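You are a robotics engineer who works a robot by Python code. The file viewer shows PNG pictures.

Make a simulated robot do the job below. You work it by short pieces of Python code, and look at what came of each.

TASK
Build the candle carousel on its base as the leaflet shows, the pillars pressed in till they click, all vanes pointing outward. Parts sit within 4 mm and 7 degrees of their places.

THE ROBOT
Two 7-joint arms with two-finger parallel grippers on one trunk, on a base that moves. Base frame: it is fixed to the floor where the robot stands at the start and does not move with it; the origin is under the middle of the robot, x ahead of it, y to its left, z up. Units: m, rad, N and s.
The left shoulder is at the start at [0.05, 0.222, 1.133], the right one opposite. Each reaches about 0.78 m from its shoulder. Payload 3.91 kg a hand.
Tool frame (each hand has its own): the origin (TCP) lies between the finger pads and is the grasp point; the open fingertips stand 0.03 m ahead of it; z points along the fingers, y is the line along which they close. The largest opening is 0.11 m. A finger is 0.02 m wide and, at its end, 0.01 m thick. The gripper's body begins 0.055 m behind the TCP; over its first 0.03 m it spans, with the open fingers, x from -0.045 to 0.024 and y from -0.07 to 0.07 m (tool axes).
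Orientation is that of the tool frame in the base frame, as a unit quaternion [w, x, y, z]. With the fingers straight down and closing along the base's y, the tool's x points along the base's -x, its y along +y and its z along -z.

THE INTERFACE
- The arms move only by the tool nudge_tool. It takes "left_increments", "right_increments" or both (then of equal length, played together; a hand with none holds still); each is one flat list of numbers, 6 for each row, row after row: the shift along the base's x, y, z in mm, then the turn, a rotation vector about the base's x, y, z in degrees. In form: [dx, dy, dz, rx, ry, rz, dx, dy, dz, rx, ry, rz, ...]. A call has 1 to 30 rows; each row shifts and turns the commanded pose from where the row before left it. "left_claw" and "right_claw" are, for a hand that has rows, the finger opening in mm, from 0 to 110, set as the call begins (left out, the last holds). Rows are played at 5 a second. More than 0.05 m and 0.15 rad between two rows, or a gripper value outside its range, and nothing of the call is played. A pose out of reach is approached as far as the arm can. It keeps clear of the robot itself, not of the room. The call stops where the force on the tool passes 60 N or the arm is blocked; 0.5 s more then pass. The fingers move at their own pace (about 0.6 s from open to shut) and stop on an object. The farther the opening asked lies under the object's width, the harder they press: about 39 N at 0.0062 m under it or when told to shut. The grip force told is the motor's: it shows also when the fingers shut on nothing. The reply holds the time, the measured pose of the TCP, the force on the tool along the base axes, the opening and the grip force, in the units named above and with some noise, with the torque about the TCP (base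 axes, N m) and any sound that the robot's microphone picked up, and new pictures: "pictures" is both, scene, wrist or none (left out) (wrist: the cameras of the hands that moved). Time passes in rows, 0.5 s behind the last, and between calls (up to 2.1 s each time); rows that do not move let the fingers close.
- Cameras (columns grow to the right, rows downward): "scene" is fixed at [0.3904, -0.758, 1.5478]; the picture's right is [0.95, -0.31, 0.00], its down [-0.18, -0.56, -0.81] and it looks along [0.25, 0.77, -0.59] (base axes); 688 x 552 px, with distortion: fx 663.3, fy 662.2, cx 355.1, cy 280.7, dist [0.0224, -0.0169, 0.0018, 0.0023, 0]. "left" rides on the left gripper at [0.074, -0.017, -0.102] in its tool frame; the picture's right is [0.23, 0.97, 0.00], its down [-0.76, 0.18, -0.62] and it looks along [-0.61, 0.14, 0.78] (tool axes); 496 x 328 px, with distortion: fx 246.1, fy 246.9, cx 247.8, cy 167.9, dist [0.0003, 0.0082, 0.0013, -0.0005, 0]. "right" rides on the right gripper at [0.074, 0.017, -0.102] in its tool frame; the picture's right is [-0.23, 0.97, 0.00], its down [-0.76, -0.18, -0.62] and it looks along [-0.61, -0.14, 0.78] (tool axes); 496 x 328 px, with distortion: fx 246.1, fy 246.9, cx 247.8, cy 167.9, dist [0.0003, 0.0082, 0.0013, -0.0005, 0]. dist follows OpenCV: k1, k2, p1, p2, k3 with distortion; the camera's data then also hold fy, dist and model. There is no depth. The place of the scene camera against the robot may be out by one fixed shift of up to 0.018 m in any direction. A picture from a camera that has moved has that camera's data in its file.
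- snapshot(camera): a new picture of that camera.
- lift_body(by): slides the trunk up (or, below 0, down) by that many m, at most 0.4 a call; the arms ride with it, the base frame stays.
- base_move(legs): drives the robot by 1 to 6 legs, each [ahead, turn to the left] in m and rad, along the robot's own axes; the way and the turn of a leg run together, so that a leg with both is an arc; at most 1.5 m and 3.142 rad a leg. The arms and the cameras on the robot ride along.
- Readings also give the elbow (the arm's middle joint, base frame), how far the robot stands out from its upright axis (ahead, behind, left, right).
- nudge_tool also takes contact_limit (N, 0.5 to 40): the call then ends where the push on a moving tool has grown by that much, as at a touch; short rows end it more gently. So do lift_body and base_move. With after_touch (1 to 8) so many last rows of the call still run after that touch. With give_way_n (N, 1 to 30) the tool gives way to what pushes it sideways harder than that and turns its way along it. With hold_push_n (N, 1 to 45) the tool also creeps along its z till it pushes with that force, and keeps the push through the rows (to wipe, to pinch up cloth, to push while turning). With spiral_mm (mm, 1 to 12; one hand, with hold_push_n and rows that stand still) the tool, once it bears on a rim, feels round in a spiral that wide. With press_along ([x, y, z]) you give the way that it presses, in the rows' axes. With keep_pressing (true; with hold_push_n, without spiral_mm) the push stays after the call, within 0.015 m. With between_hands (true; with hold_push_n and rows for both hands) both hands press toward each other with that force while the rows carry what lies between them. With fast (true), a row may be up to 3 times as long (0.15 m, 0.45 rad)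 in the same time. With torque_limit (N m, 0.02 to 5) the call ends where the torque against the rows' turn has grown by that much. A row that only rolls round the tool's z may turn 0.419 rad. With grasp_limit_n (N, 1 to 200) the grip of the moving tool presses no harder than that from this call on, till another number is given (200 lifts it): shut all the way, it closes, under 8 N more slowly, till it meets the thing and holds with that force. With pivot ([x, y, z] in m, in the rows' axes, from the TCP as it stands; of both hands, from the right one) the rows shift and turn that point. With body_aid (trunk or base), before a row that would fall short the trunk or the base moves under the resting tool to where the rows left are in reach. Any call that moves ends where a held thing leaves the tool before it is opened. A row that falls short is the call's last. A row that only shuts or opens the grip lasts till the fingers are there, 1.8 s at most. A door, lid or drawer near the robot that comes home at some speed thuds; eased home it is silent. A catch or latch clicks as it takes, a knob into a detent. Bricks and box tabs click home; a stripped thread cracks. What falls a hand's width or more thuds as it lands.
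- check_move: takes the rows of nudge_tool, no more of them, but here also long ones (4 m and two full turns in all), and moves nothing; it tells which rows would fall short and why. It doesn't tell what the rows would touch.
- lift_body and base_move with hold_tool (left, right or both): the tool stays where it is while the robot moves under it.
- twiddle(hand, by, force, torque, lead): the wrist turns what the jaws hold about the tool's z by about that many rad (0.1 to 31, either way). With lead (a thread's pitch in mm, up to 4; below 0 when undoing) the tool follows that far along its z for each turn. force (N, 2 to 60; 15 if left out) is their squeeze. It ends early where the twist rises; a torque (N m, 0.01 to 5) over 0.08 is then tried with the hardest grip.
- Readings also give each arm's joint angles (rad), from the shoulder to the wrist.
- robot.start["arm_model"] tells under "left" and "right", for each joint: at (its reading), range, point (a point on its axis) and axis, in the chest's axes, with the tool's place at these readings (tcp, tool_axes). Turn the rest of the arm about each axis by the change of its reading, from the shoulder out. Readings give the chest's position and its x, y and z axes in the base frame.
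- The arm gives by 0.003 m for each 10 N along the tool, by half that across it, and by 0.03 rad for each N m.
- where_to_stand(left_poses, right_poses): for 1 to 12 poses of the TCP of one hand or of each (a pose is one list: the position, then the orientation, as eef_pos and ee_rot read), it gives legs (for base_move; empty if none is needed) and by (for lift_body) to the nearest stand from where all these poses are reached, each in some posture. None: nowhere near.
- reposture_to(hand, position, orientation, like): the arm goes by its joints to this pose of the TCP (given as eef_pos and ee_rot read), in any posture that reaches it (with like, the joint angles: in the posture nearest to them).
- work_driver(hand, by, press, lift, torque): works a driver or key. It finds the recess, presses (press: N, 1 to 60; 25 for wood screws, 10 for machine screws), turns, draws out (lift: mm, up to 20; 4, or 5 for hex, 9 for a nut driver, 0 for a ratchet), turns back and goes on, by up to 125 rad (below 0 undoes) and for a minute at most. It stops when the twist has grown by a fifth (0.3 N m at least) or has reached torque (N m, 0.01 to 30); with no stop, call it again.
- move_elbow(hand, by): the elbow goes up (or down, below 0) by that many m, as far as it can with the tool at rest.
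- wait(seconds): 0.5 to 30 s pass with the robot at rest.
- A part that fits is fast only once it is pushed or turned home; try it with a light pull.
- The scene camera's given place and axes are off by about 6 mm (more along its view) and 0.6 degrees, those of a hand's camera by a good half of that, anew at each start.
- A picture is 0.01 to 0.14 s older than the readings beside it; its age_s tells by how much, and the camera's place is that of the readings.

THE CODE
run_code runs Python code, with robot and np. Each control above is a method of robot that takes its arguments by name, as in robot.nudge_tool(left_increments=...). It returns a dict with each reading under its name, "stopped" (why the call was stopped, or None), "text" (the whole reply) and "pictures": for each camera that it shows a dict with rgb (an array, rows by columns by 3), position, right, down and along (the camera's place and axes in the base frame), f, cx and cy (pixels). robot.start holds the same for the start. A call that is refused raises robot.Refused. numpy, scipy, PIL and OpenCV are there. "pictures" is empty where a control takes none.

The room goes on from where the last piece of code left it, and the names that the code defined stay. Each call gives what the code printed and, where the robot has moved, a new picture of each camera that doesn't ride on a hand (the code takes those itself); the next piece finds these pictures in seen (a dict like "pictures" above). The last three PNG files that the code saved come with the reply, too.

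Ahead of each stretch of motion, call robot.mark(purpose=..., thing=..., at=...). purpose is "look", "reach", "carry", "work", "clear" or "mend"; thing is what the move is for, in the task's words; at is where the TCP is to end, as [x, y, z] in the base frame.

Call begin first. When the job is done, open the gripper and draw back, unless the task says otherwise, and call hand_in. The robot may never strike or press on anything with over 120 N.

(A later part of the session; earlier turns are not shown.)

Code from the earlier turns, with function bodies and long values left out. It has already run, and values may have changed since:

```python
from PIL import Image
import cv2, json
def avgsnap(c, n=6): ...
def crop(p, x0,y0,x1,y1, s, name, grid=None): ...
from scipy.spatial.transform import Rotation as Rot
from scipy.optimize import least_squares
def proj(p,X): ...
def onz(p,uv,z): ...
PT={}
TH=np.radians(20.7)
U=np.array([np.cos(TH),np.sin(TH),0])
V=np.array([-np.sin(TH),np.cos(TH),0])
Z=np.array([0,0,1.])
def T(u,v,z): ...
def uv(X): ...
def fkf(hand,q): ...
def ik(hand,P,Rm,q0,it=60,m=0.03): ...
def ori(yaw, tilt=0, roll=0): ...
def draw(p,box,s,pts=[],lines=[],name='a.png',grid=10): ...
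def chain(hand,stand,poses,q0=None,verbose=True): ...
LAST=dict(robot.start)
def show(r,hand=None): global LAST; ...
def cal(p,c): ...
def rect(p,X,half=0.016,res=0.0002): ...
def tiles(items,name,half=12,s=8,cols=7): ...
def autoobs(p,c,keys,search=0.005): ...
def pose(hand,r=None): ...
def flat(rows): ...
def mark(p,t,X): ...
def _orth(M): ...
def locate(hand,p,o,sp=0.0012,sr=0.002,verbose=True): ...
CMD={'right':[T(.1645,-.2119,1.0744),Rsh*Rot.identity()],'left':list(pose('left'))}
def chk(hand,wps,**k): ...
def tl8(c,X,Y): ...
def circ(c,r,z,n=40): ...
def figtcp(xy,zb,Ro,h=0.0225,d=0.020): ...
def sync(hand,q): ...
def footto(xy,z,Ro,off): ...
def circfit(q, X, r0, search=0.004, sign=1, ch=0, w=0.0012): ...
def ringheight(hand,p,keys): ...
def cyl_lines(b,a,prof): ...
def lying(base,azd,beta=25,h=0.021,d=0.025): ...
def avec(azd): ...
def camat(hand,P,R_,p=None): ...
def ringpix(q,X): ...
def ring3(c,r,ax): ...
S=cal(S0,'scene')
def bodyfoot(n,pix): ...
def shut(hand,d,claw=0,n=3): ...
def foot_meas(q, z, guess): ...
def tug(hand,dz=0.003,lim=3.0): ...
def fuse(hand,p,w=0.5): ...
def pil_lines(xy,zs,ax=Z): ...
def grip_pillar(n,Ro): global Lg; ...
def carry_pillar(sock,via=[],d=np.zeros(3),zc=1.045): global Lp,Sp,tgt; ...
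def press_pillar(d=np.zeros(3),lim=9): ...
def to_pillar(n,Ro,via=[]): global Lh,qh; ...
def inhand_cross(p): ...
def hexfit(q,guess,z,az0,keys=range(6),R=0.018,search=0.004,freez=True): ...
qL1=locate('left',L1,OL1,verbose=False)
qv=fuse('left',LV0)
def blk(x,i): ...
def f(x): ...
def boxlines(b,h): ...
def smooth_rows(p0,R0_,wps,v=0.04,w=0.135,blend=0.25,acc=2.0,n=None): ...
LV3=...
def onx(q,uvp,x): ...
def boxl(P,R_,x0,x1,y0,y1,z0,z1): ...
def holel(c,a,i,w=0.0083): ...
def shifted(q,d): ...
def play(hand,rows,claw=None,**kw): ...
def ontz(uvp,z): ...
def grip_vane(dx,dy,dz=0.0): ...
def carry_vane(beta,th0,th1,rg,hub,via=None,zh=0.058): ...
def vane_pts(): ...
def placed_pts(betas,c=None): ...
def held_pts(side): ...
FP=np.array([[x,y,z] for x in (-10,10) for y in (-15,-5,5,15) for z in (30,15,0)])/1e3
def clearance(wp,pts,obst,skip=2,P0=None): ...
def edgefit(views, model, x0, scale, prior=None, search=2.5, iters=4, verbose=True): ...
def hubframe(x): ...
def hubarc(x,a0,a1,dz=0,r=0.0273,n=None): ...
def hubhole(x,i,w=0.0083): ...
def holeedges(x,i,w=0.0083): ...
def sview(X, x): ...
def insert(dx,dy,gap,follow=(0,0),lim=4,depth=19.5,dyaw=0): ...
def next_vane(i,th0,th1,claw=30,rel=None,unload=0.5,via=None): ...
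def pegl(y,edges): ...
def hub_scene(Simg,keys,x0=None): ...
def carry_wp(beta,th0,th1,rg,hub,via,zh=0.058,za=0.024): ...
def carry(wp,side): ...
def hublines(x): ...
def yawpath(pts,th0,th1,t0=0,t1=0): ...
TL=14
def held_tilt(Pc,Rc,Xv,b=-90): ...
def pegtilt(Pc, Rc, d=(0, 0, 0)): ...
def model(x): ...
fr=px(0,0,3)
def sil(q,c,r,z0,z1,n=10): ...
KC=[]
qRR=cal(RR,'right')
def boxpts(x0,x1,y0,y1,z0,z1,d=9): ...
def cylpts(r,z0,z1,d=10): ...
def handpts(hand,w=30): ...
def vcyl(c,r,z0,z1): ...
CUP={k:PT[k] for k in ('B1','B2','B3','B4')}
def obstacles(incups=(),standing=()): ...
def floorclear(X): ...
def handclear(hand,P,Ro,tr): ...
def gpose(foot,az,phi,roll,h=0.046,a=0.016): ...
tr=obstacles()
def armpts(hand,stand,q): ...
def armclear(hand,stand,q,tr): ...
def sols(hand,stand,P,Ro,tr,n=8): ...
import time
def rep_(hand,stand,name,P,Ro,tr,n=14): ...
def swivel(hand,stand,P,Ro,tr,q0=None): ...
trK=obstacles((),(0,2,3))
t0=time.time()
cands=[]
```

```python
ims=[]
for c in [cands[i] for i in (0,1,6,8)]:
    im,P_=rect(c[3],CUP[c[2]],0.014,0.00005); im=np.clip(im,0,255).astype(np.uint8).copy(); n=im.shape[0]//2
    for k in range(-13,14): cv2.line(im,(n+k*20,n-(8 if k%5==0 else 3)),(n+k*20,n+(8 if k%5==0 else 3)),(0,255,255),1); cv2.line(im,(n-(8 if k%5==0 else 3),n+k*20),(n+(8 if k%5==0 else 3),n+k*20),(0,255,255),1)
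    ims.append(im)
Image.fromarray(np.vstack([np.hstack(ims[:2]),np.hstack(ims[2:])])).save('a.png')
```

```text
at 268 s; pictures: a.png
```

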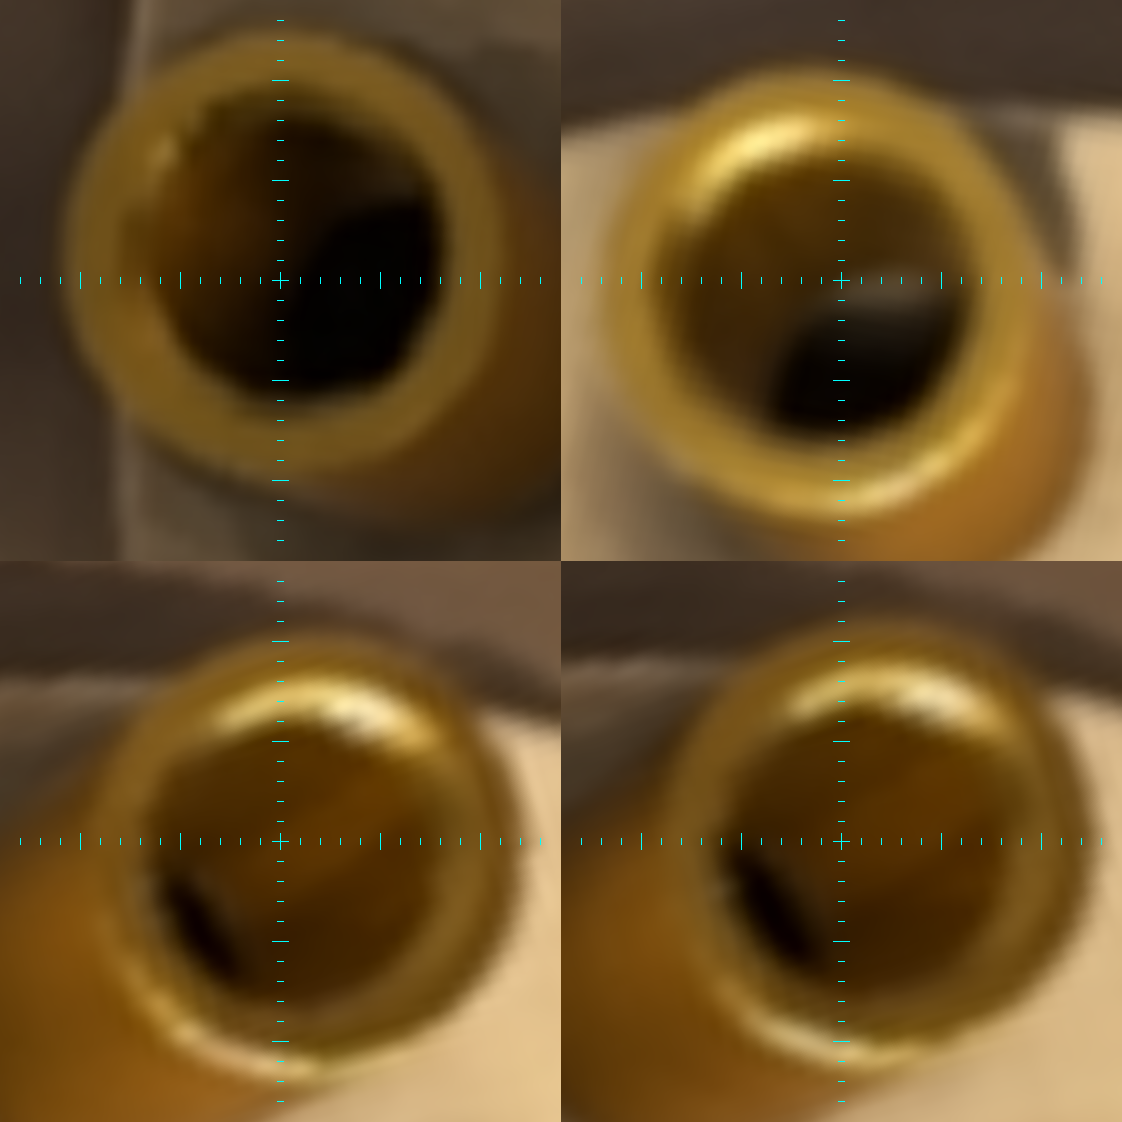

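```python
def brief(hand,stand,name,P,Ro,tr):
    sw=swivel(hand,stand,P,Ro,tr)
    print('  ',name,'h%d'%(handclear(hand,P,Ro,tr)*1e3),' '.join('%.2f:%d'%(e[2],m*1e3) for q,e,m,ms in sw[::3]), np.round(sw[len(sw)//2][0],2) if sw else '-')
for stand in [(-0.621,0.208,0,1.19),(-0.621,0.208,-6,1.19)]:
    print(stand)
    for az in (0,20,40): brief('right',stand,'K2 az%d'%az,*gpose(KC[1]+Z*0.8615,az,50,0),obstacles((),(0,2,3)))
    for az in (-32,-38): brief('right',stand,'B1 az%d'%az,*gpose(CUP['B1']*[1,1,0]+Z*0.907,az,50,0),tr)
    for az in (10,30): brief('right',stand,'K4 az%d'%az,*gpose(KC[3]+Z*0.8615,az,50,0),obstacles((),(0,2)))
    for az in (0,25): brief('right',stand,'B3 az%d'%az,*gpose(CUP['B3']*[1,1,0]+Z*0.907,az,50,0),tr)
    for az in (30,): brief('right',stand,'K1 az%d'%az,*gpose(KC[0]+Z*0.8615,az,50,0),obstacles((),(2,)))
    for az in (40,55): brief('right',stand,'B4 az%d'%az,*gpose(CUP['B4']*[1,1,0]+Z*0.907,az,50,0),obstacles(('B3',),(2,)))
for stand in [(-0.475,0.09,35,1.19),(-0.475,0.03,30,1.19),(-0.475,0.03,45,1.19),(-0.475,-0.04,30,1.19),(-0.475,-0.04,42,1.19)]:
    print(stand)
    for az in (90,): brief('right',stand,'K3 az%d'%az,*gpose(KC[2]+Z*0.8615,az,50,0),obstacles(('B3',),(0,)))
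    for az in (120,128,136): brief('right',stand,'B2 az%d'%az,*gpose(CUP['B2']*[1,1,0]+Z*0.907,az,50,0),obstacles(('B3','B4'),()))
```

```text
(-0.621, 0.208, 0, 1.19)
   K2 az0 h24 1.20:140 1.18:141 1.15:141 1.13:141 1.10:141 1.05:141 0.98:140 [ 0.77  1.33 -1.16  1.84 -2.59  0.59 -2.14]
   K2 az20 h19  -
   K2 az40 h10 1.20:108 1.18:108 1.16:108 1.14:108 1.11:108 1.07:108 1.01:108 0.96:108 0.94:108 0.96:108 [ 0.41  1.18 -0.53  1.44 -1.24  0.8   2.19]
   B1 az-32 h16 1.26:42 1.21:29 1.15:26 1.09:30 [ 1.53  0.17 -1.88  1.27 -2.39  1.43 -1.28]
   B1 az-38 h23 1.26:47 1.22:33 1.16:26 1.10:30 [ 1.56  0.1  -1.94  1.17 -2.3   1.46 -1.22]
   K4 az10 h29 1.20:129 1.18:129 [ 1.57  1.4  -2.07  1.62 -1.78  0.2  -2.94]
   K4 az30 h29 1.20:95 1.18:95 1.16:95 1.14:95 1.12:95 1.08:95 1.02:95 0.97:95 0.95:95 0.96:95 [ 0.33  1.22 -0.46  1.37 -1.22  0.73  2.24]
   B3 az0 h36 1.27:81 1.20:81 1.15:81 1.09:81 1.03:81 [ 1.22  0.99 -1.54  2.09 -2.73  1.15 -1.77]
   B3 az25 h35 1.26:75 1.22:75 1.17:75 1.13:75 1.09:75 1.03:75 [ 1.14  1.14 -1.43  2.02 -2.39  0.68 -2.4 ]
   K1 az30 h15 1.21:116 1.19:116 1.17:116 1.14:116 1.11:116 1.07:116 1.02:116 0.98:116 0.96:115 0.98:113 [ 0.76  1.06 -0.85  1.26 -1.37  0.69  2.42]
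   B4 az40 h25 1.23:58 1.21:58 1.18:58 1.14:58 1.10:58 1.06:58 1.02:58 0.99:58 0.99:58 [ 0.97  0.91 -0.92  1.2  -1.42  0.86  2.41]
   B4 az55 h32 1.22:70 1.19:70 1.16:70 1.13:70 1.09:70 1.06:70 1.04:70 1.03:70 1.04:62 [ 1.06  0.8  -0.91  0.91 -1.23  1.12  1.98]
(-0.621, 0.208, -6, 1.19)
   K2 az0 h24 1.20:141 1.17:141 1.13:141 1.10:141 1.05:141 0.99:140 [ 0.88  1.16 -1.21  1.76 -2.52  0.64 -2.28]
   K2 az20 h19 1.20:125 1.21:125 1.22:125 1.22:125 1.22:124 1.22:124 1.22:124 1.22:124 1.22:124 [ 1.87  1.05 -2.54  1.6   0.18  0.03  1.53]
   K2 az40 h10 1.21:108 1.19:108 1.16:108 1.13:108 1.09:108 1.05:108 1.00:108 0.96:108 0.96:108 0.97:108 [ 0.64  1.01 -0.68  1.35 -1.35  0.88  2.21]
   B1 az-32 h16 1.25:47 1.21:37 1.15:35 1.09:38 [ 1.52  0.01 -1.88  1.11 -2.37  1.37 -1.35]
   B1 az-38 h23 1.24:52 1.20:42 1.15:38 1.10:41 [ 1.52 -0.06 -1.91  1.01 -2.31  1.41 -1.31]
   K4 az10 h29 1.21:129 1.18:129 [ 1.64  1.2  -2.18  1.54 -1.69  0.16 -2.95]
   K4 az30 h29 1.21:95 1.18:95 1.16:95 1.13:95 1.10:95 1.05:95 1.01:95 0.97:95 0.96:95 0.98:95 [ 0.6   1.06 -0.62  1.29 -1.36  0.82  2.27]
   B3 az0 h36 1.29:81 1.22:81 1.15:81 1.09:81 1.03:81 [ 1.31  0.83 -1.63  2.   -2.7   1.11 -1.78]
   B3 az25 h35 1.01:75 1.07:75 1.13:75 1.18:75 1.22:75 1.26:75 [ 1.42  0.97 -1.74  1.92 -2.38  0.59 -2.31]
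   K1 az30 h15 1.21:116 1.19:116 1.17:116 1.14:116 1.10:116 1.06:116 1.02:116 0.99:116 0.98:116 1.00:116 [ 0.91  0.88 -0.95  1.14 -1.41  0.74  2.39]
   B4 az40 h25 1.23:58 1.21:58 1.18:58 1.14:58 1.10:58 1.06:58 1.03:58 1.01:58 1.01:58 [ 1.08  0.73 -0.99  1.06 -1.43  0.89  2.35]
   B4 az55 h32 1.20:70 1.18:70 1.15:70 1.12:70 1.09:70 1.07:70 1.06:70 1.06:68 [ 1.14  0.57 -0.86  0.7  -1.35  1.2   1.92]
(-0.475, 0.09, 35, 1.19)
   K3 az90 h2 1.25:71 1.28:72 1.28:72 1.28:72 1.26:72 1.23:72 1.18:72 1.12:72 1.04:70 [ 0.85  1.99 -1.87  1.47 -0.06  1.18  0.74]
   B2 az120 h13 1.22:18 1.19:21 1.17:22 1.14:23 1.11:19 1.07:12 1.03:6 [ 0.99  1.29 -1.15  1.15 -0.78  1.5   1.38]
   B2 az128 h23 1.21:12 1.18:13 1.16:14 1.13:14 1.09:7 1.05:0 [ 1.07  1.21 -1.2   1.04 -0.83  1.65  1.28]
   B2 az136 h30 1.21:4 1.18:3 1.15:2 1.12:1 1.09:-8 [ 1.29  1.14 -1.52  0.91 -0.75  1.73  1.12]
(-0.475, 0.03, 30, 1.19)
   K3 az90 h2 1.27:71 1.30:72 1.30:72 1.29:72 1.27:72 1.24:72 1.20:72 1.15:72 1.08:72 1.01:39 [ 0.76  1.92 -1.62  1.68 -0.17  0.97  0.93]
   B2 az120 h13 1.22:28 1.18:31 1.15:34 1.11:31 1.07:25 1.03:17 [ 1.13  1.03 -1.21  1.1  -0.88  1.47  1.5 ]
   B2 az128 h23 1.21:21 1.18:25 1.15:27 1.11:24 1.08:16 1.04:7 [ 1.18  0.94 -1.24  0.95 -0.9   1.61  1.38]
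   B2 az136 h30 1.20:10 1.17:13 1.14:14 1.11:10 1.08:0 [ 1.34  0.86 -1.52  0.8  -0.78  1.7   1.2 ]
(-0.475, 0.03, 45, 1.19)
   K3 az90 h2 1.25:66 1.28:71 1.30:72 1.30:72 1.29:72 1.26:72 1.20:72 1.13:72 [ 0.61  2.09 -1.96  1.65  0.28  1.09  0.46]
   B2 az120 h13 1.20:34 1.19:35 1.18:35 1.17:35 1.16:36 1.14:35 1.09:30 1.02:21 [ 0.64  1.49 -0.92  1.33 -0.66  1.33  1.4 ]
   B2 az128 h23 1.21:30 1.19:31 1.17:32 1.16:33 1.14:33 1.10:29 1.05:19 [ 0.81  1.41 -1.02  1.22 -0.73  1.49  1.33]
   B2 az136 h30 1.21:24 1.19:24 1.17:25 1.15:26 1.12:24 1.08:16 [ 1.06  1.34 -1.28  1.12 -0.74  1.61  1.22]
(-0.475, -0.04, 30, 1.19)
   K3 az90 h2 1.30:72 1.32:72 1.31:72 1.29:72 1.26:72 1.24:72 1.21:72 1.17:72 1.11:72 1.03:57 [ 0.81  1.88 -1.57  1.87 -0.29  0.77  1.12]
   B2 az120 h13 1.23:34 1.20:40 1.16:42 1.12:40 1.08:36 1.04:29 1.02:17 [ 1.19  0.89 -1.26  1.06 -0.9   1.39  1.58]
   B2 az128 h23 1.21:29 1.18:35 1.15:38 1.11:35 1.08:29 1.05:18 [ 1.25  0.8  -1.31  0.9  -0.89  1.53  1.44]
   B2 az136 h30 1.20:17 1.17:22 1.14:26 1.11:23 1.09:13 [ 1.32  0.69 -1.43  0.71 -0.84  1.67  1.28]
(-0.475, -0.04, 42, 1.19)
   K3 az90 h2 1.28:71 1.31:72 1.32:72 1.31:72 1.29:72 1.26:72 1.21:72 1.15:72 1.06:72 [ 0.66  2.09 -1.77  1.88  0.13  0.82  0.67]
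   B2 az120 h13 1.22:42 1.19:44 1.16:44 1.13:44 1.10:42 1.05:37 1.01:29 [ 0.85  1.24 -0.94  1.3  -0.88  1.33  1.61]
   B2 az128 h23 1.22:40 1.18:44 1.15:45 1.12:44 1.09:40 1.04:32 [ 0.98  1.17 -1.05  1.17 -0.88  1.47  1.5 ]
   B2 az136 h30 1.22:34 1.19:38 1.15:40 1.12:39 1.08:33 1.05:23 [ 1.14  1.1  -1.26  1.05 -0.84  1.58  1.36]
at 268 s; pictures: none, as the robot has not moved
```

```python
tr2=obstacles((),(0,1,3))
for zc in (1.19,1.06):
  for psi in (35,48):
    stand=(-0.475,0.102,psi,zc); print(stand)
    for phi,az in [(50,122),(58,118),(58,126),(64,122)]:
        brief('right',stand,'B2 %d az%d'%(phi,az),*gpose(CUP['B2']*[1,1,0]+Z*0.907,az,phi,0),tr2)
cb=T(-0.475,0.102,0)
for q,pp in [(qRR,[(530,290),(470,255),(480,525),(520,540)]),(qv,[(430,118),(545,260),(240,350)])]:
    for p_ in pp:
        X=onz(q,fr(*p_),0.07); d=uv(X)-uv(cb); print(np.round(uv(X),3),'r %.3f az rel %.0f'%(np.hypot(*d[:2]),np.degrees(np.arctan2(d[1],d[0]))+36))
print('leg foot',uv(onz(qRR,fr(893,385),0.0)),uv(onz(S,np.array([368,975])/2,0.0)))
print(robot.start['text'][:900])
```

```text
(-0.475, 0.102, 35, 1.19)
   B2 50 az122 h16 1.21:15 1.19:15 1.16:16 1.14:17 1.11:13 1.07:6 [ 0.98  1.28 -1.13  1.11 -0.8   1.56  1.33]
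   B2 58 az118 h19 1.20:21 1.18:25 1.15:28 1.13:27 1.10:24 1.06:21 [ 0.86  1.28 -1.05  1.06 -0.66  1.56  1.3 ]
   B2 58 az126 h29 1.20:8 1.17:12 1.15:14 1.12:14 1.09:9 1.06:6 [ 1.04  1.19 -1.23  0.91 -0.68  1.71  1.19]
   B2 64 az122 h31 1.19:10 1.17:15 1.14:20 1.12:21 1.09:19 1.05:14 [ 0.98  1.2  -1.22  0.88 -0.55  1.7   1.18]
(-0.475, 0.102, 48, 1.19)
   B2 50 az122 h16 1.27:-5 1.29:6 1.27:11 1.24:14 1.22:14 1.20:14 1.19:14 1.18:13 1.16:13 [ 0.48  1.69 -1.03  1.25 -0.41  1.41  1.08]
   B2 58 az118 h19 1.26:-5 1.27:7 1.24:14 1.22:18 1.20:20 1.19:21 1.19:22 1.17:23 [ 0.48  1.67 -1.11  1.19 -0.22  1.45  1.01]
   B2 58 az126 h29 1.25:-5 1.25:5 1.22:11 1.19:12 1.18:12 1.18:12 1.18:12 1.18:12 1.18:12 [ 0.25  1.58 -0.77  1.08 -0.38  1.6   1.01]
   B2 64 az122 h31 1.18:15 1.18:15 1.18:15 1.18:15 1.18:15 1.18:15 1.17:16 1.11:12 1.05:4 [ 0.18  1.57 -0.78  1.04 -0.23  1.62  0.97]
(-0.475, 0.102, 35, 1.06)
   B2 50 az122 h16 1.11:18 1.08:19 1.06:21 1.04:22 1.01:17 [ 1.44  1.35 -1.31  1.18 -0.77  1.74  1.58]
   B2 58 az118 h19 1.10:30 1.07:34 1.06:37 1.04:39 1.01:14 0.97:-17 [ 1.26  1.38 -1.16  1.17 -0.65  1.69  1.57]
   B2 58 az126 h29 1.11:17 1.08:23 1.06:28 1.04:32 1.01:15 [ 1.57  1.3  -1.56  1.04 -0.58  1.81  1.43]
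   B2 64 az122 h31 1.10:27 1.08:35 1.05:41 1.03:38 1.00:13 [ 1.4   1.33 -1.39  1.05 -0.51  1.77  1.46]
(-0.475, 0.102, 48, 1.06)
   B2 50 az122 h16 1.22:-24 1.24:-12 1.21:-5 1.16:4 1.11:14 1.08:16 1.06:17 1.04:19 1.01:17 [ 0.85  1.8  -0.97  1.32 -0.54  1.65  1.41]
   B2 58 az118 h19 1.20:-36 1.22:-20 1.20:-4 1.16:12 1.12:23 1.08:28 1.06:33 1.03:33 0.99:0 [ 0.83  1.82 -1.07  1.29 -0.35  1.61  1.35]
   B2 58 az126 h29 1.20:-35 1.21:-19 1.18:-11 1.13:6 1.09:14 1.07:18 1.06:22 1.04:26 1.02:28 [ 0.85  1.72 -1.    1.19 -0.45  1.77  1.33]
   B2 64 az122 h31 1.19:-39 1.20:-24 1.17:-11 1.13:10 1.09:18 1.07:24 1.05:29 1.03:34 1.00:9 [ 0.92  1.74 -1.14  1.19 -0.32  1.73  1.31]
[-0.323  0.194  0.07 ] r 0.178 az rel 67
[-0.329  0.318  0.07 ] r 0.261 az rel 92
[-0.694  0.051  0.07 ] r 0.225 az rel -131
[-0.676 -0.021  0.07 ] r 0.235 az rel -113
[-0.455  0.331  0.07 ] r 0.230 az rel 121
[-0.31   0.191  0.07 ] r 0.187 az rel 64
[-0.729 -0.045  0.07 ] r 0.294 az rel -114
leg foot [-0.1276 -0.3891  0.    ] [-0.1515  0.6435  0.    ]
t: 0.0
left_eef_pos: [0.3777, 0.1403, 1.1467]
left_ee_rot: [0.0, -0.001, 1.0, 0.0]
left_ft_force: [0.2, 0.2, 0.2]
left_ft_torque: [0.01, 0.01, -0.02]
left_grip_width: 0.1101
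left_finger_force: 0.0
left_joint angles: [1.936, 0.654, -1.326, 1.799, -1.157, 1.939, -1.88]
left_elbow: [0.2811, 0.3878, 1.2255]
right_eef_pos: [0.3851, -0.1188, 1.1377]
right_ee_rot: [0.0, 0.0, 1.0, 0.0]
right_ft_force: [-0.4, 0.4, -0.3]
right_ft_torque: [0.0, -0.03, 0.01]
right_grip_width: 0.1102
right_finger_force: 0.0
right_joint angles: [1.801, 0.559, -1.192, 1.772, -1.251, 2.011, -1.817]
right_elbow: [0.3037, -0.3634, 1.1981]
trunk travel left (down, up): [-0.375, 0.107]
robot x, y, heading: [-0.0007, -0.0015, -0.002]
stands out: [0.431, 0.293, 0.453, 0.432]
chest position: [-0.0006, -0.0002, 1.1332]
chest axes: [[1.0, 0.0, 0.0], [0.0, 1.0, 0.0], [0.0, 0.0, 1.0]]
at 268 s; pictures: none, as the robot has not moved
```

```python
print('door foot',[np.round(uv(onz(S,np.array(p_)/2,0.0)),2) for p_ in [(130,668),(262,622)]],'start',np.round(uv(np.zeros(3)),2))
print('skirting L1',[np.round(uv(onz(qL1,fr(*p_),0.0)),2) for p_ in [(1260,375),(1485,140)]])
q3=cal(LV3,'left'); print('shelf behind',[np.round(uv(onz(q3,fr(*p_),0.0)),2) for p_ in [(1315,712),(1485,645)]])
Pc,Rc=CMD['left']
for Pk,th in [(T(-0.15,0.47,1.04),-90),(T(-0.17,0.45,1.05),-90),(T(-0.14,0.50,1.03),-90)]:
    up_=Pc+Z*0.055
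    wp=[(up_,None,0.02)]+yawpath([up_,T(0.03,0.20,1.19),T(-0.03,0.40,1.09),Pk],-120,th,TL,0)
    chk('left',wp)
    d=uv(Pk)[:2]-np.array([-0.475,0.102]); a=np.radians(36); ch=np.array([d[0]*np.cos(a)-d[1]*np.sin(a),d[0]*np.sin(a)+d[1]*np.cos(a)]); print('chest',ch)
    a=np.radians(-54); w_=np.array([-0.475,0.007])+np.array([ch[0]*np.cos(a)-ch[1]*np.sin(a),ch[0]*np.sin(a)+ch[1]*np.cos(a)]); print(' worst',w_,np.hypot(*w_))
```

```text
door foot [array([-0.19,  1.5 ,  0.  ]), array([0.05, 1.48, 0.  ])] start [-0.6   0.31  0.  ]
skirting L1 [array([0.04, 1.48, 0.  ]), array([-0.41,  1.47,  0.  ])]
shelf behind [array([-2.25,  0.14,  0.  ]), array([-2.27, -0.26,  0.  ])]
19 rows: left hand would fall short: row 18, 19 (row 18: joint 2, 6 at its end (1 is at the shoulder); short by 0.017 m and 0.017 rad; another posture of the arm reaches the last pose; with body_aid the robot looks for a place from which the rows are in reach)
chest [0.0466 0.4887]
 worst [-0.0522  0.2566] 0.2618124810010713
19 rows: left hand would fall short: row 18, 19 (row 18: joint 2, 6 at its end (1 is at the shoulder); short by 0.025 m and 0.017 rad; another posture of the arm reaches the last pose; with body_aid the robot looks for a place from which the rows are in reach)
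chest [0.0422 0.4608]
 worst [-0.0774  0.2437] 0.25570960256613473
19 rows: left hand would fall short: row 18, 19 (row 18: joint 2, 6 at its end (1 is at the shoulder); short by 0.02 m and 0.017 rad; another posture of the arm reaches the last pose; with body_aid the robot looks for a place from which the rows are in reach)
chest [0.0371 0.5189]
 worst [-0.0334  0.282 ] 0.2839717157061209
at 268 s; pictures: scene
```

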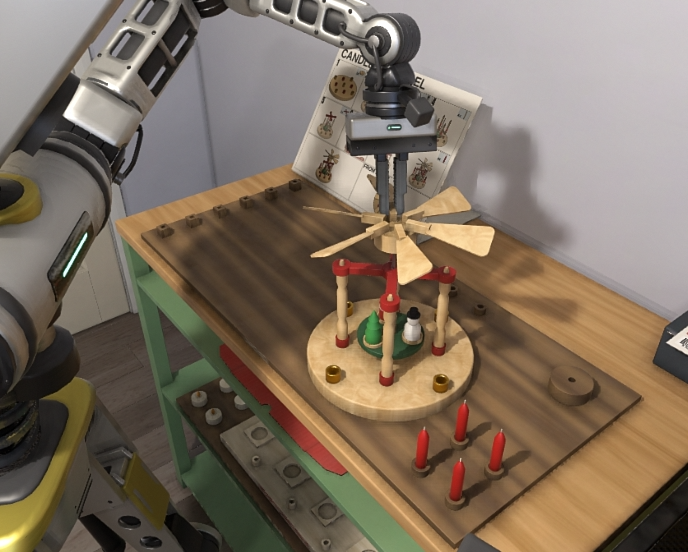

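```python
def inchest(Pk):
    d=uv(Pk)[:2]-np.array([-0.475,0.102]); a=np.radians(36); ch=np.array([d[0]*np.cos(a)-d[1]*np.sin(a),d[0]*np.sin(a)+d[1]*np.cos(a)])
    a=np.radians(-49); w_=np.array([-0.475,0.035])+np.array([ch[0]*np.cos(a)-ch[1]*np.sin(a),ch[0]*np.sin(a)+ch[1]*np.cos(a)]); return np.round(ch,3),np.round(w_,3),round(np.hypot(*w_),3)
for Pk,th in [(T(-0.10,0.50,1.00),-90),(T(-0.06,0.47,1.02),-90),(T(-0.03,0.46,1.03),-90),(T(-0.08,0.50,1.02),-90)]:
    up_=Pc+Z*0.055
    wp=[(up_,None,0.02)]+yawpath([up_,T(0.05,0.20,1.19),Pk],-120,th,TL,0)
    chk('left',wp); print(inchest(Pk))
```

```text
19 rows: every row is in reach
(array([0.069, 0.542]), array([-0.02 ,  0.338]), np.float64(0.339))
18 rows: every row is in reach
(array([0.119, 0.542]), array([0.012, 0.3  ]), np.float64(0.3))
18 rows: every row is in reach
(array([0.15 , 0.551]), array([0.039, 0.284]), np.float64(0.286))
19 rows: every row is in reach
(array([0.086, 0.554]), array([-0.001,  0.334]), np.float64(0.334))
at 268 s; pictures: scene
```

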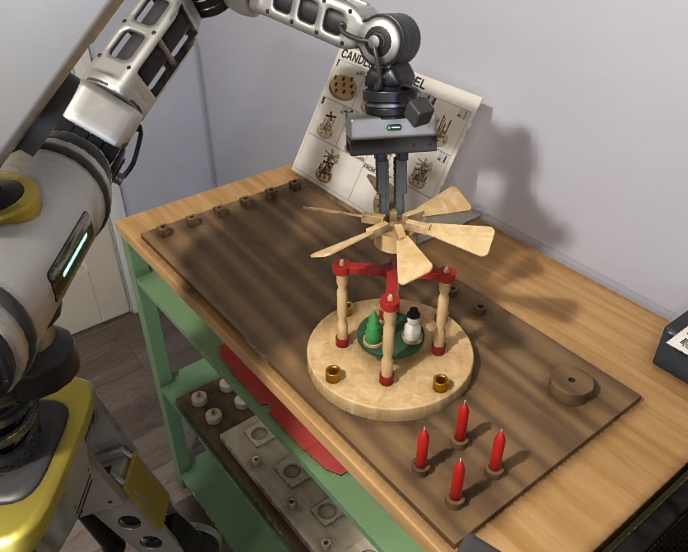

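```python
Pc,Rc=CMD['left']; Pk=T(-0.10,0.50,1.00); up_=Pc+Z*0.055
wp=[(up_,None,0.02)]+yawpath([up_,T(0.05,0.20,1.19),Pk],-120,-90,TL,0)
PLACED=[120,-60,0,180,-120,60]
print(clearance(wp,FP*[1,1.25,1],placed_pts(PLACED)))
mark('clear','vanes',Pk)
rows=np.r_[np.zeros((2,6)),smooth_rows(Pc,Rc,wp)]; rows[0,2]=0.4
r=play('left',rows,claw=16); CMD['left']=list(pose('left'))
print(uv(r['left_elbow']))
S46=avgsnap('scene',8); crop(S46,290,160,510,400,5,'c.png',10)
```

```text
[  2   3  15  31  39  36  36  44  66  93 124 158 191 221 252 285 319 352 373]
t 273.4 stopped: None
  left uvz [-0.0982  0.4991  0.9999] F [1.0, 0.4, -0.7] T [0.02, 0.0, -0.01] w 0.0156 gf 0.1 q [1.047, 2.553, -1.543, 2.121, -1.319, 1.122, -1.429]
  >> ["left joints allow a turn about the tool's z of: [1.571, -4.538]"]
[-0.3613  0.5184  1.3093]
at 273 s; pictures: scene, c.png
```

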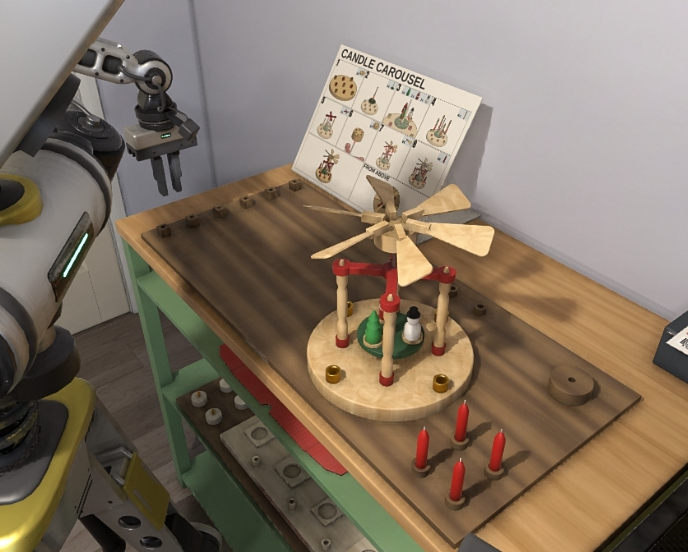

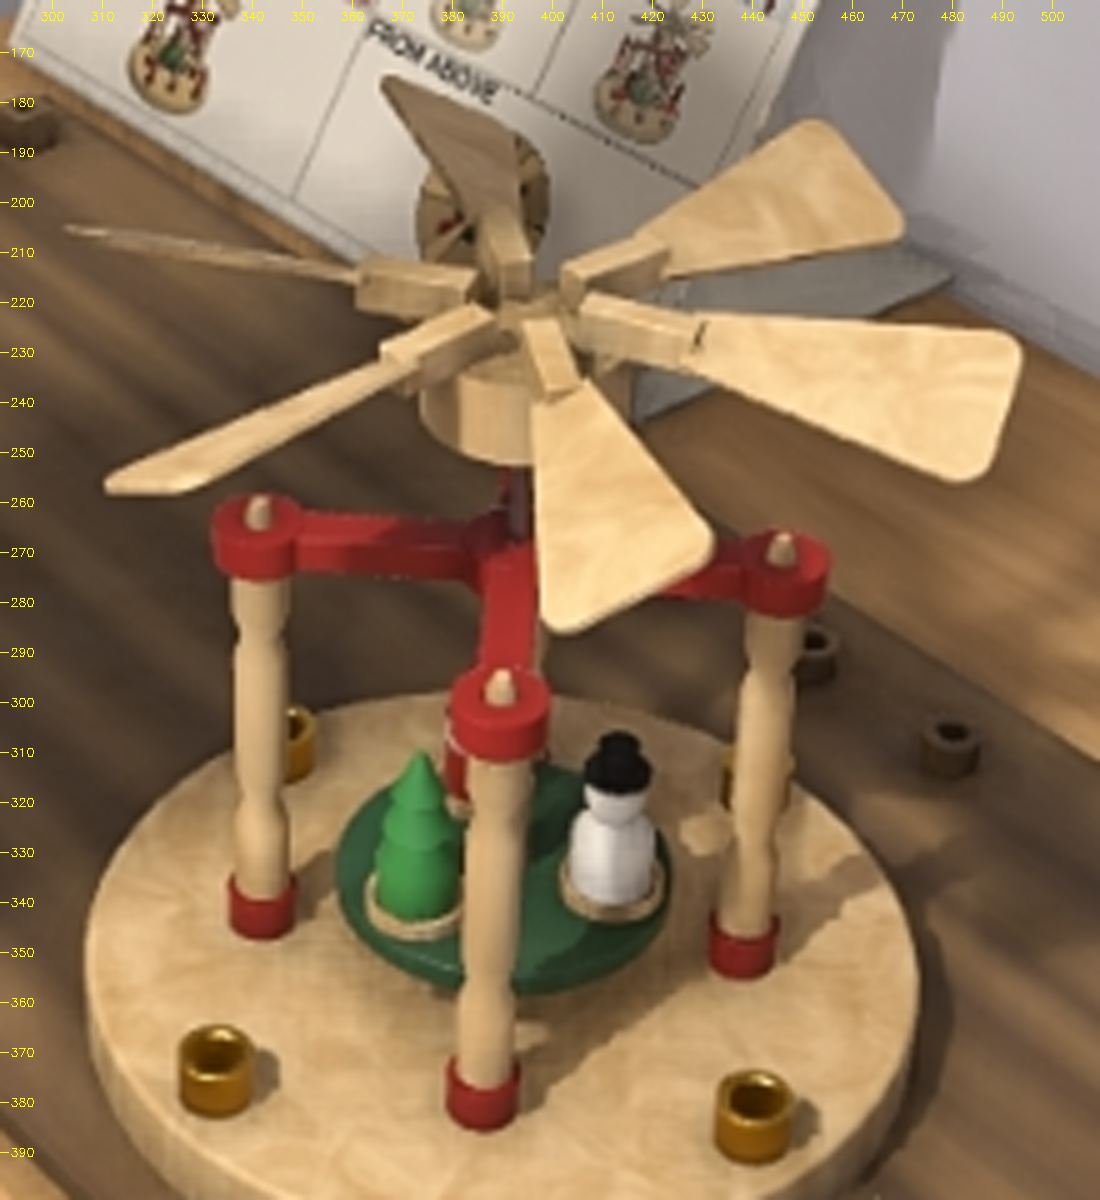

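```python
mark('reach','candle 1',T(-0.224,-0.154,1.10))
r=robot.base_move(legs=[[-0.19,0],[0,np.radians(34)]]); show(r)
print(r['text'])
def cur_stand(r=None):
    r=r or LAST; x,y,h=r['robot x, y, heading']; c=uv(np.array([x,y,0])); return (c[0],c[1],np.degrees(h-TH),r['chest position'][2])
print(cur_stand())
CMD['left']=list(pose('left')); CMD['right']=list(pose('right'))
RC0=avgsnap('right',8); crop(RC0,0,0,496,328,3,'a.png',50)
```

```text
t 276.8 stopped: None
  left uvz [-0.5396  0.7559  1.0003] F [0.0, -0.2, -0.5] T [-0.01, 0.0, 0.0] w 0.0156 gf 0.0 q [1.042, 2.55, -1.539, 2.119, -1.319, 1.124, -1.422]
  right uvz [-0.2264 -0.1548  1.1   ] F [0.0, -0.1, -0.7] T [0.01, 0.0, 0.03] w 0.0308 gf 0.2 q [1.614, 1.421, -1.447, 1.63, -0.911, 1.456, -1.166]
t: 276.8
left_eef_pos: [-0.1017, 0.4363, 1.0003]
left_ee_rot: [0.002, 0.952, -0.306, -0.001]
left_ft_force: [0.0, -0.2, -0.5]
left_ft_torque: [-0.01, 0.0, 0.0]
left_grip_width: 0.0156
left_finger_force: 0.0
left_joint angles: [1.042, 2.55, -1.539, 2.119, -1.319, 1.124, -1.422]
left_elbow: [-0.2672, 0.2356, 1.3136]
right_eef_pos: [0.5132, -0.3049, 1.1]
right_ee_rot: [-0.258, 0.615, 0.71, 0.225]
right_ft_force: [0.0, -0.1, -0.7]
right_ft_torque: [0.01, 0.0, 0.03]
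right_grip_width: 0.0308
right_finger_force: 0.2
right_joint angles: [1.614, 1.421, -1.447, 1.63, -0.911, 1.456, -1.166]
right_elbow: [0.2752, -0.5539, 1.1964]
trunk travel left (down, up): [-0.434, 0.048]
robot x, y, heading: [0.007, -0.102, 0.319]
stands out: [0.47, 0.293, 0.595, 0.567]
chest position: [0.0046, -0.1009, 1.1921]
chest axes: [[0.9492, 0.3146, 0.0], [-0.3146, 0.9492, 0.0001], [0.0, -0.0001, 1.0]]
(np.float64(-0.6282201377305057), np.float64(0.21396873298182859), np.float64(-2.422646335326739), 1.1921)
at 277 s; pictures: scene, a.png
```

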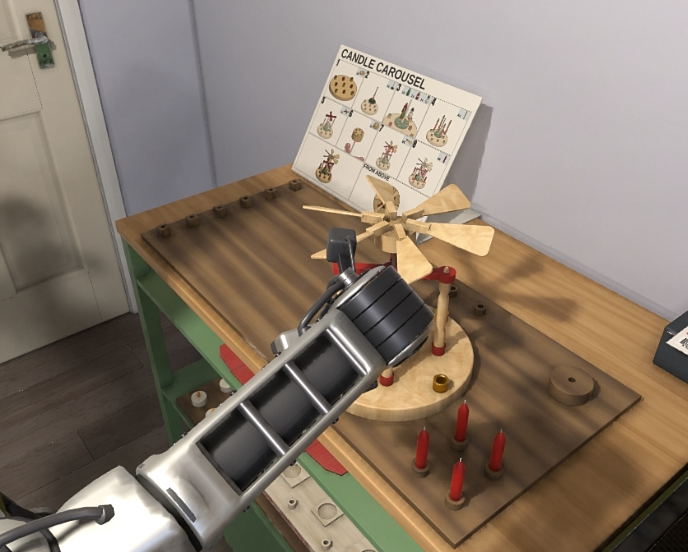

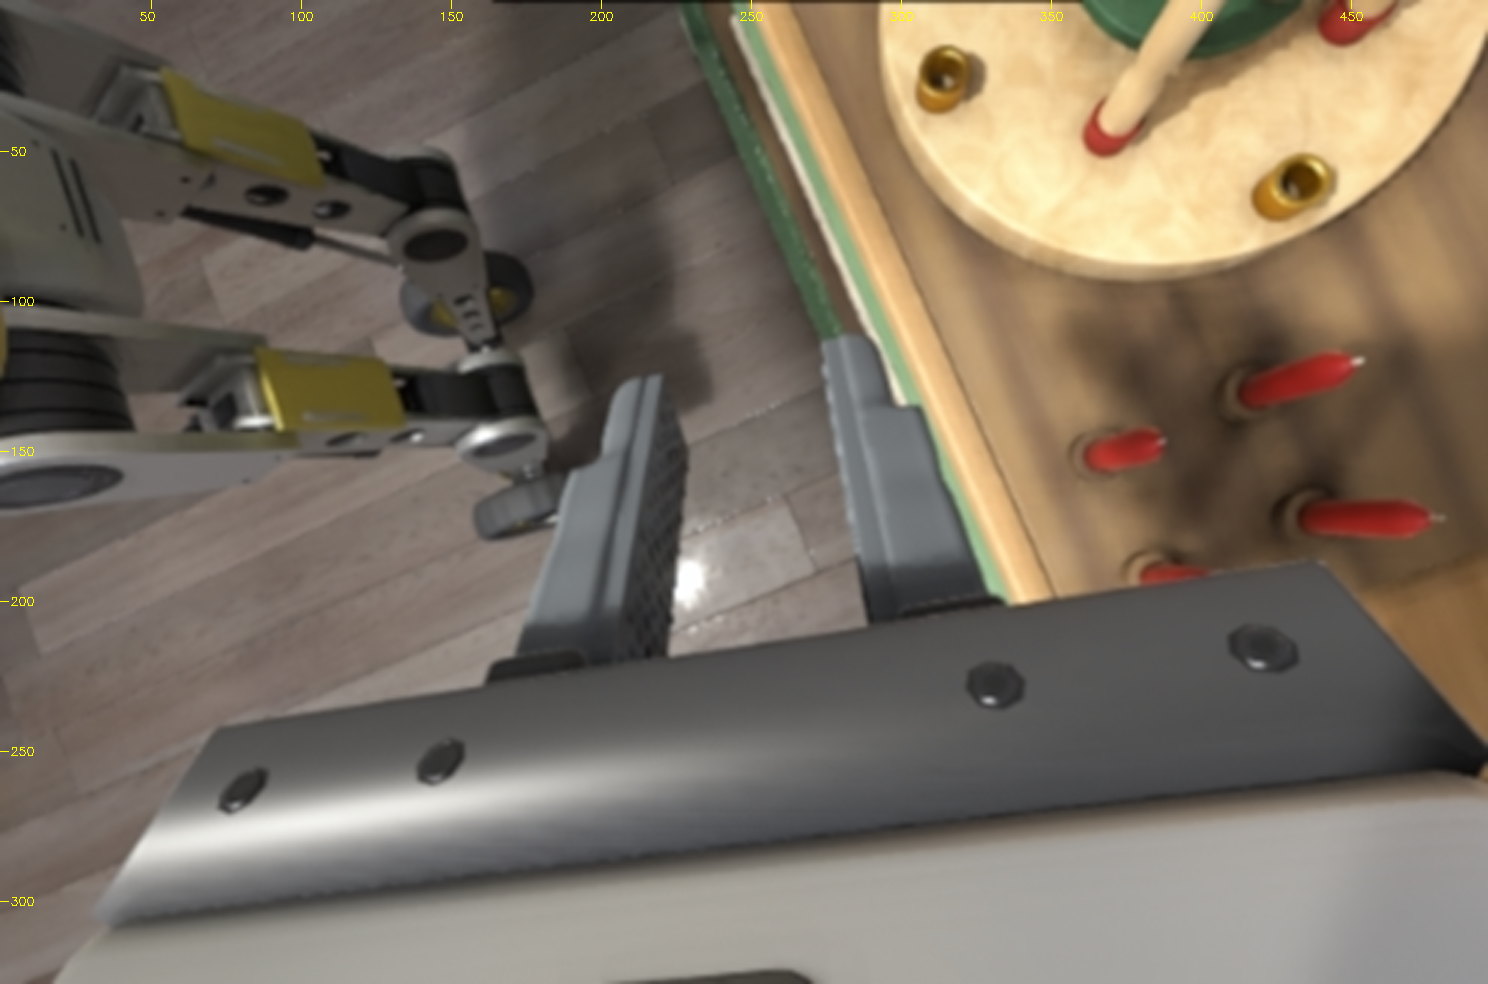

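```python
ST1=cur_stand()
o,it=autoobs(RC0,'right',['B3','B4']); qc=cal(RC0,'right')
print({k:np.round(uv(onz(qc,o[k],PT[k][2]))-uv(PT[k]),4) for k in o})
for i,p_ in [(0,(1362,360)),(1,(1165,441)),(2,(1443,518))]: print('K',i+1,np.round((uv(onz(qc,fr(*p_),0.9403))-uv(KC[i]))[:2]*1e3,1))
def getori(Ro):
    z=Ro.apply([0,0,1]); az=np.degrees(np.arctan2(z@V,z@U)); tl=np.degrees(np.arccos(-z[2])); rl=np.degrees((ori(az,tl,0).inv()*Ro).as_rotvec()[2]); return np.round([az,tl,rl],1)
print(getori(CMD['right'][1]))
qn=np.array(LAST['right_joint angles'])
P0=CMD['right'][0]; a0=getori(CMD['right'][1])
def oripath(pts,o0,o1):
    pts=[np.array(p) for p in pts]; L_=np.r_[0,np.cumsum([np.linalg.norm(pts[i+1]-pts[i]) for i in range(len(pts)-1)])]; o0=np.array(o0,float); o1=np.array(o1,float)
    return [(pts[i],ori(*(o0+(o1-o0)*L_[i]/L_[-1]))) for i in range(1,len(pts))]
Pg,Rg=gpose(KC[1]+Z*0.8615,5,50,0); Ppre=Pg-avec(5)*0.04+Z*0.012
for rl in (0,360):
    ra=a0[2]%360
    pts=[P0+(Ppre-P0)*s_-U*0.03*np.sin(np.pi*s_) for s_ in np.linspace(0,1,5)]
    wp=oripath(pts,[a0[0],a0[1],ra],[5,50,rl]); print(rl)
    chain('right',ST1,[('w%d'%i,w[0],w[1]) for i,w in enumerate(wp)],qn); chk('right',wp)
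```

```text
{'B3': array([-0.0044,  0.002 ,  0.    ]), 'B4': array([-0.0014,  0.001 ,  0.    ])}
K 1 [-0.8 -0.3]
K 2 [-0.6 -1.1]
K 3 [-0.1 -0.3]
[ 77.3  40.  179.8]
0
  w0         err 0.0/0.0 [ 1.52  1.56 -1.5   1.79 -0.96  1.15 -1.71] [-0.58 -0.31  1.19]
  w1         err 0.0/0.0 [ 1.44  1.62 -1.58  1.88 -1.07  0.82 -2.21] [-0.6  -0.31  1.19]
  w2         err 0.0/0.0 [ 1.36  1.58 -1.67  1.92 -1.45  0.48 -2.51] [-0.58 -0.31  1.19]
  w3         err 0.0/0.0 [ 1.25  1.42 -1.71  1.89 -2.53  0.44 -2.18] [-0.54 -0.3   1.17]
20 rows: every row is in reach
360
  w0         err 0.0/0.0 [ 1.55  1.56 -1.53  1.79 -0.96  1.15 -0.33] [-0.58 -0.31  1.19]
  w1         err 0.0/0.0 [ 1.46  1.62 -1.6   1.88 -1.07  0.82  0.57] [-0.6  -0.31  1.19]
  w2         err 0.1/0.1 [ 1.36  1.58 -1.67  1.92 -1.45  0.47  1.9 ] [-0.58 -0.31  1.19]
  w3         err 0.0/0.5 [ 0.06  0.53  0.25  1.89 -2.44  1.17  2.97] [-0.56 -0.17  0.94]
30 rows: every row is in reach
at 277 s; pictures: scene
```

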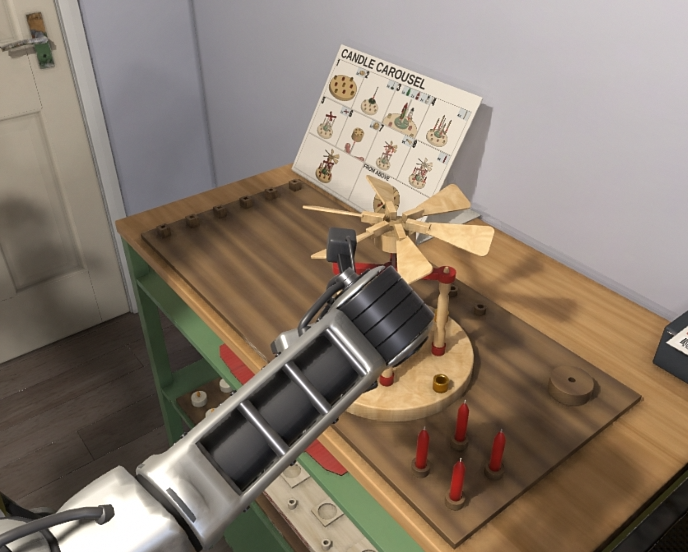

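```python
def worldfk(hand,stand,q):
    su,sv,psi,zc=stand; Rc_=Rot.from_rotvec(Z*(TH+np.radians(psi))).as_matrix(); c=T(su,sv,zc); p,R_,_,_=fkf(hand,q); return Rc_@p+c,Rot.from_matrix(Rc_@R_)
def ikw(hand,stand,P,Ro,q0):
    su,sv,psi,zc=stand; Rc_=Rot.from_rotvec(Z*(TH+np.radians(psi))).as_matrix(); c=T(su,sv,zc); return ik(hand,Rc_.T@(P-c),Rc_.T@Ro.as_matrix(),q0)
trA=obstacles((),(0,1,2,3))
for azk in (-5,):
    Pg,Rg=gpose(KC[1]+Z*0.8615,azk,50,0); Ppre=Pg-avec(azk)*0.06+Z*0.04
    qT,e=ikw('right',ST1,Ppre,Rg,[1.2,1.4,-1.6,1.9,0.5,-0.7,1.1]); print(np.round(qT,2),e,uv(Ppre))
    for s_ in np.linspace(0,1,11):
        q=qn+(qT-qn)*s_; P,Ro=worldfk('right',ST1,q); print(np.round(uv(P),3),getori(Ro),int(handclear('right',P,Ro,trA)*1e3),int(armclear('right',ST1,q,trA)[0]*1e3))
# the rest of the chain in that posture
seq=[('K2',*gpose(KC[1]+Z*0.8615,-5,50,0)),('mid',*gpose(T(-0.16,0.0,0.92),-15,50,0)),('B1',*gpose(CUP['B1']*[1,1,0]+Z*0.89,-38,50,0)),('mid',*gpose(T(-0.16,0.0,0.92),-15,50,0)),('K4',*gpose(KC[3]+Z*0.8615,0,50,0)),('B3',*gpose(CUP['B3']*[1,1,0]+Z*0.89,10,50,0)),('K1',*gpose(KC[0]+Z*0.8615,15,50,0)),('B4',*gpose(CUP['B4']*[1,1,0]+Z*0.89,42,50,0)),('K3',*gpose(KC[2]+Z*0.8615,40,50,0))]
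chain('right',ST1,seq,qT)
```

```text
[ 1.2   1.46 -1.58  2.08  0.49 -0.72  1.21] 3.2001723146021363e-05 [-0.1714 -0.1759  0.9578]
[-0.226 -0.157  1.1  ] [ 77.4  40.1 179.9] 106 222
[-0.205 -0.124  1.108] [  71.2   51.2 -168.5] 70 207
[-0.185 -0.1    1.118] [  65.6   61.7 -153.6] 44 193
[-0.165 -0.087  1.127] [  59.2   70.8 -136. ] 23 181
[-0.146 -0.084  1.131] [  51.5   77.6 -116.5] 9 173
[-0.129 -0.091  1.127] [ 42.6  81.5 -95.3] 9 167
[-0.117 -0.105  1.111] [ 32.8  81.8 -73.5] 1 164
[-0.112 -0.123  1.084] [ 22.9  78.4 -52.1] 8 164
[-0.118 -0.143  1.047] [ 13.4  71.5 -32.1] 46 166
[-0.137 -0.161  1.003] [  4.3  61.8 -14.4] 42 170
[-0.171 -0.176  0.958] [-5. 50.  0.] 39 176
  K2         err 0.1/0.1 [ 1.17  1.25 -1.6   1.79  0.47 -0.63  1.21] [-0.5  -0.29  1.15]
  mid        err 0.0/0.0 [ 1.2   0.87 -1.53  2.22  0.36 -1.55  1.61] [-0.4  -0.23  1.12]
  B1         err 0.1/0.1 [ 1.25  0.06 -1.47  1.05  0.38 -1.54  1.67] [-0.3  -0.02  1.1 ]
  mid        err 0.0/0.0 [ 1.2   0.87 -1.52  2.22  0.36 -1.55  1.61] [-0.4  -0.23  1.12]
  K4         err 0.0/0.1 [ 1.24  1.32 -1.68  1.63  0.81 -0.37  0.81] [-0.51 -0.3   1.16]
  B3         err 0.0/0.0 [ 1.21  0.99 -1.56  1.99  0.46 -0.88  1.18] [-0.43 -0.25  1.13]
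  K1         err 0.1/0.2 [ 1.42  1.06 -1.87  1.35  1.63 -0.26 -0.05] [-0.44 -0.27  1.16]
  B4         err 0.0/0.1 [ 1.27  0.85 -1.47  1.01  2.19 -0.72 -1.01] [-0.39 -0.23  1.13]
  K3         err 0.0/0.0 [ 1.16  0.88 -1.32  0.61  2.38 -1.   -1.42] [-0.41 -0.23  1.11]
at 277 s; pictures: none, as the robot has not moved
```

```python
def wristpath(hand,stand,q0,q1,Pfun,n=12):
    out=[]; 
    for s_ in np.linspace(0,1,n+1)[1:]:
        qs=q0+(q1-q0)*s_
        def f(x): return np.r_[(worldfk(hand,stand,np.r_[x,qs[4:]])[0]-Pfun(s_))*100,(x-qs[:4])*0.05]
        x=least_squares(f,qs[:4]).x; q=np.r_[x,qs[4:]]; out.append((Pfun(s_),worldfk(hand,stand,q)[1],q))
    return out
P0=CMD['right'][0]
Pf=lambda s_:P0+(Ppre-P0)*s_-U*0.015*np.sin(np.pi*s_)
wq=wristpath('right',ST1,qn,qT,Pf)
for P,Ro,q in wq: print(np.round(uv(P),3),getori(Ro),int(handclear('right',P,Ro,trA)*1e3),np.round(q,2),np.round(uv(armpts('right',ST1,q)[3]),2))
wp1=[(P,Ro) for P,Ro,q in wq[:-1]]+[(Ppre,Rg)]
rows=smooth_rows(*CMD['right'],wp1); print(len(rows))
def longcheck(hand,rows,P,Ro,more):
    ex=[]
    for P2,R2_ in more: ex.append(np.r_[(P2-P)*1e3,np.degrees((R2_*Ro.inv()).as_rotvec())]); P,Ro=P2,R2_
    print(robot.check_move(**{hand+'_increments':flat(np.r_[rows,ex])})['text'])
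longcheck('right',smooth_rows(*CMD['right'],wp1,n=22),Ppre,Rg,[s_[1:] for s_ in seq[:8]])
```

```text
[-0.226 -0.157  1.088] [  70.3   48.4 -167.3] 107 [ 1.56  1.51 -1.48  1.68 -0.79  1.27 -0.97] [-0.56 -0.31  1.19]
[-0.225 -0.158  1.076] [  63.4   55.5 -152.7] 113 [ 1.49  1.58 -1.52  1.73 -0.68  1.09 -0.77] [-0.58 -0.31  1.19]
[-0.223 -0.16   1.064] [  56.5   61.1 -137. ] 113 [ 1.43  1.64 -1.56  1.79 -0.56  0.91 -0.57] [-0.6  -0.31  1.19]
[-0.221 -0.162  1.053] [  49.4   65.3 -120.5] 108 [ 1.37  1.69 -1.59  1.85 -0.44  0.73 -0.37] [-0.61 -0.31  1.19]
[-0.218 -0.164  1.041] [  42.2   67.9 -103.7] 107 [ 1.32  1.72 -1.62  1.91 -0.33  0.55 -0.18] [-0.62 -0.31  1.2 ]
[-0.214 -0.165  1.029] [ 35.   69.  -86.9] 104 [ 1.28  1.73 -1.64  1.97 -0.21  0.37  0.02] [-0.63 -0.31  1.2 ]
[-0.209 -0.167  1.017] [ 27.9  68.5 -70.3] 96 [ 1.24  1.72 -1.66  2.03 -0.1   0.19  0.22] [-0.63 -0.31  1.2 ]
[-0.203 -0.169  1.005] [ 21.1  66.8 -54.4] 85 [ 1.22  1.7  -1.66  2.07  0.02  0.01  0.42] [-0.62 -0.31  1.2 ]
[-0.196 -0.171  0.993] [ 14.6  63.9 -39.2] 70 [ 1.2   1.66 -1.65  2.1   0.14 -0.18  0.62] [-0.61 -0.31  1.19]
[-0.188 -0.172  0.981] [  8.2  60.1 -25. ] 59 [ 1.19  1.61 -1.63  2.12  0.25 -0.36  0.81] [-0.59 -0.31  1.19]
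[-0.18  -0.174  0.97 ] [  1.8  55.4 -11.8] 47 [ 1.19  1.54 -1.61  2.11  0.37 -0.54  1.01] [-0.57 -0.31  1.18]
[-0.171 -0.176  0.958] [-5. 50.  0.] 39 [ 1.2   1.46 -1.58  2.08  0.49 -0.72  1.21] [-0.55 -0.31  1.17]
33
every row is in reach
at 277 s; pictures: scene
```

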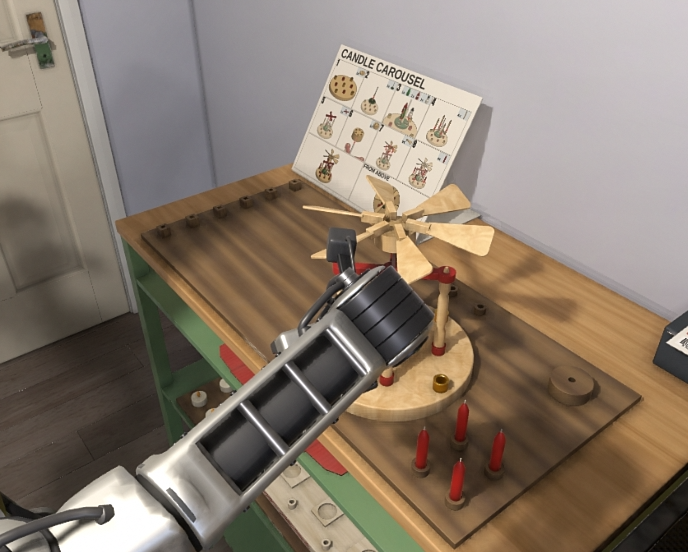

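```python
rows=smooth_rows(*CMD['right'],wp1,n=30,acc=1.5); print(np.linalg.norm(rows[:,3:],axis=1).max())
mark('reach','candle 1',Ppre)
r=play('right',rows,claw=34); CMD['right']=[0.5*(pose('right')[0]+Ppre),Rg]; print(uv(r['right_elbow']),getori(pose('right')[1]))
RC1=avgsnap('right',8); qc1=fuse('right',RC1); S47=avgsnap('scene',6)
def candlelines(q,c,z0=0.871,z1=0.923): return sil(q,c,0.0065,z0,z1)+[[c+Z*(z1+0.011),c+Z*(z1+0.0175)]]
ln=[]
for c in KC: ln+=candlelines(qc1,c)+[circ(c,0.0115,0.871)]
for k in ('B3','B4'): ln.append(circ(CUP[k],0.011,0.8998))
draw(qc1,(0,0,496,328),3,lines=ln,name='a.png',grid=50)
```

```text
8.300382252537238
t 283.0 stopped: None
  right uvz [-0.1731 -0.1744  0.9584] F [-0.6, 0.4, 1.1] T [0.01, 0.01, 0.0] w 0.0338 gf 0.1 q [1.297, 1.456, -1.686, 2.073, 0.494, -0.707, 1.216]
  >> ["right joints allow a turn about the tool's z of: [1.745, -4.189]"]
[-0.5486 -0.3024  1.1749] [-4.7 49.9  0.3]
fused [-172.4 -174.6  957.9]
at 283 s; pictures: scene, a.png
```

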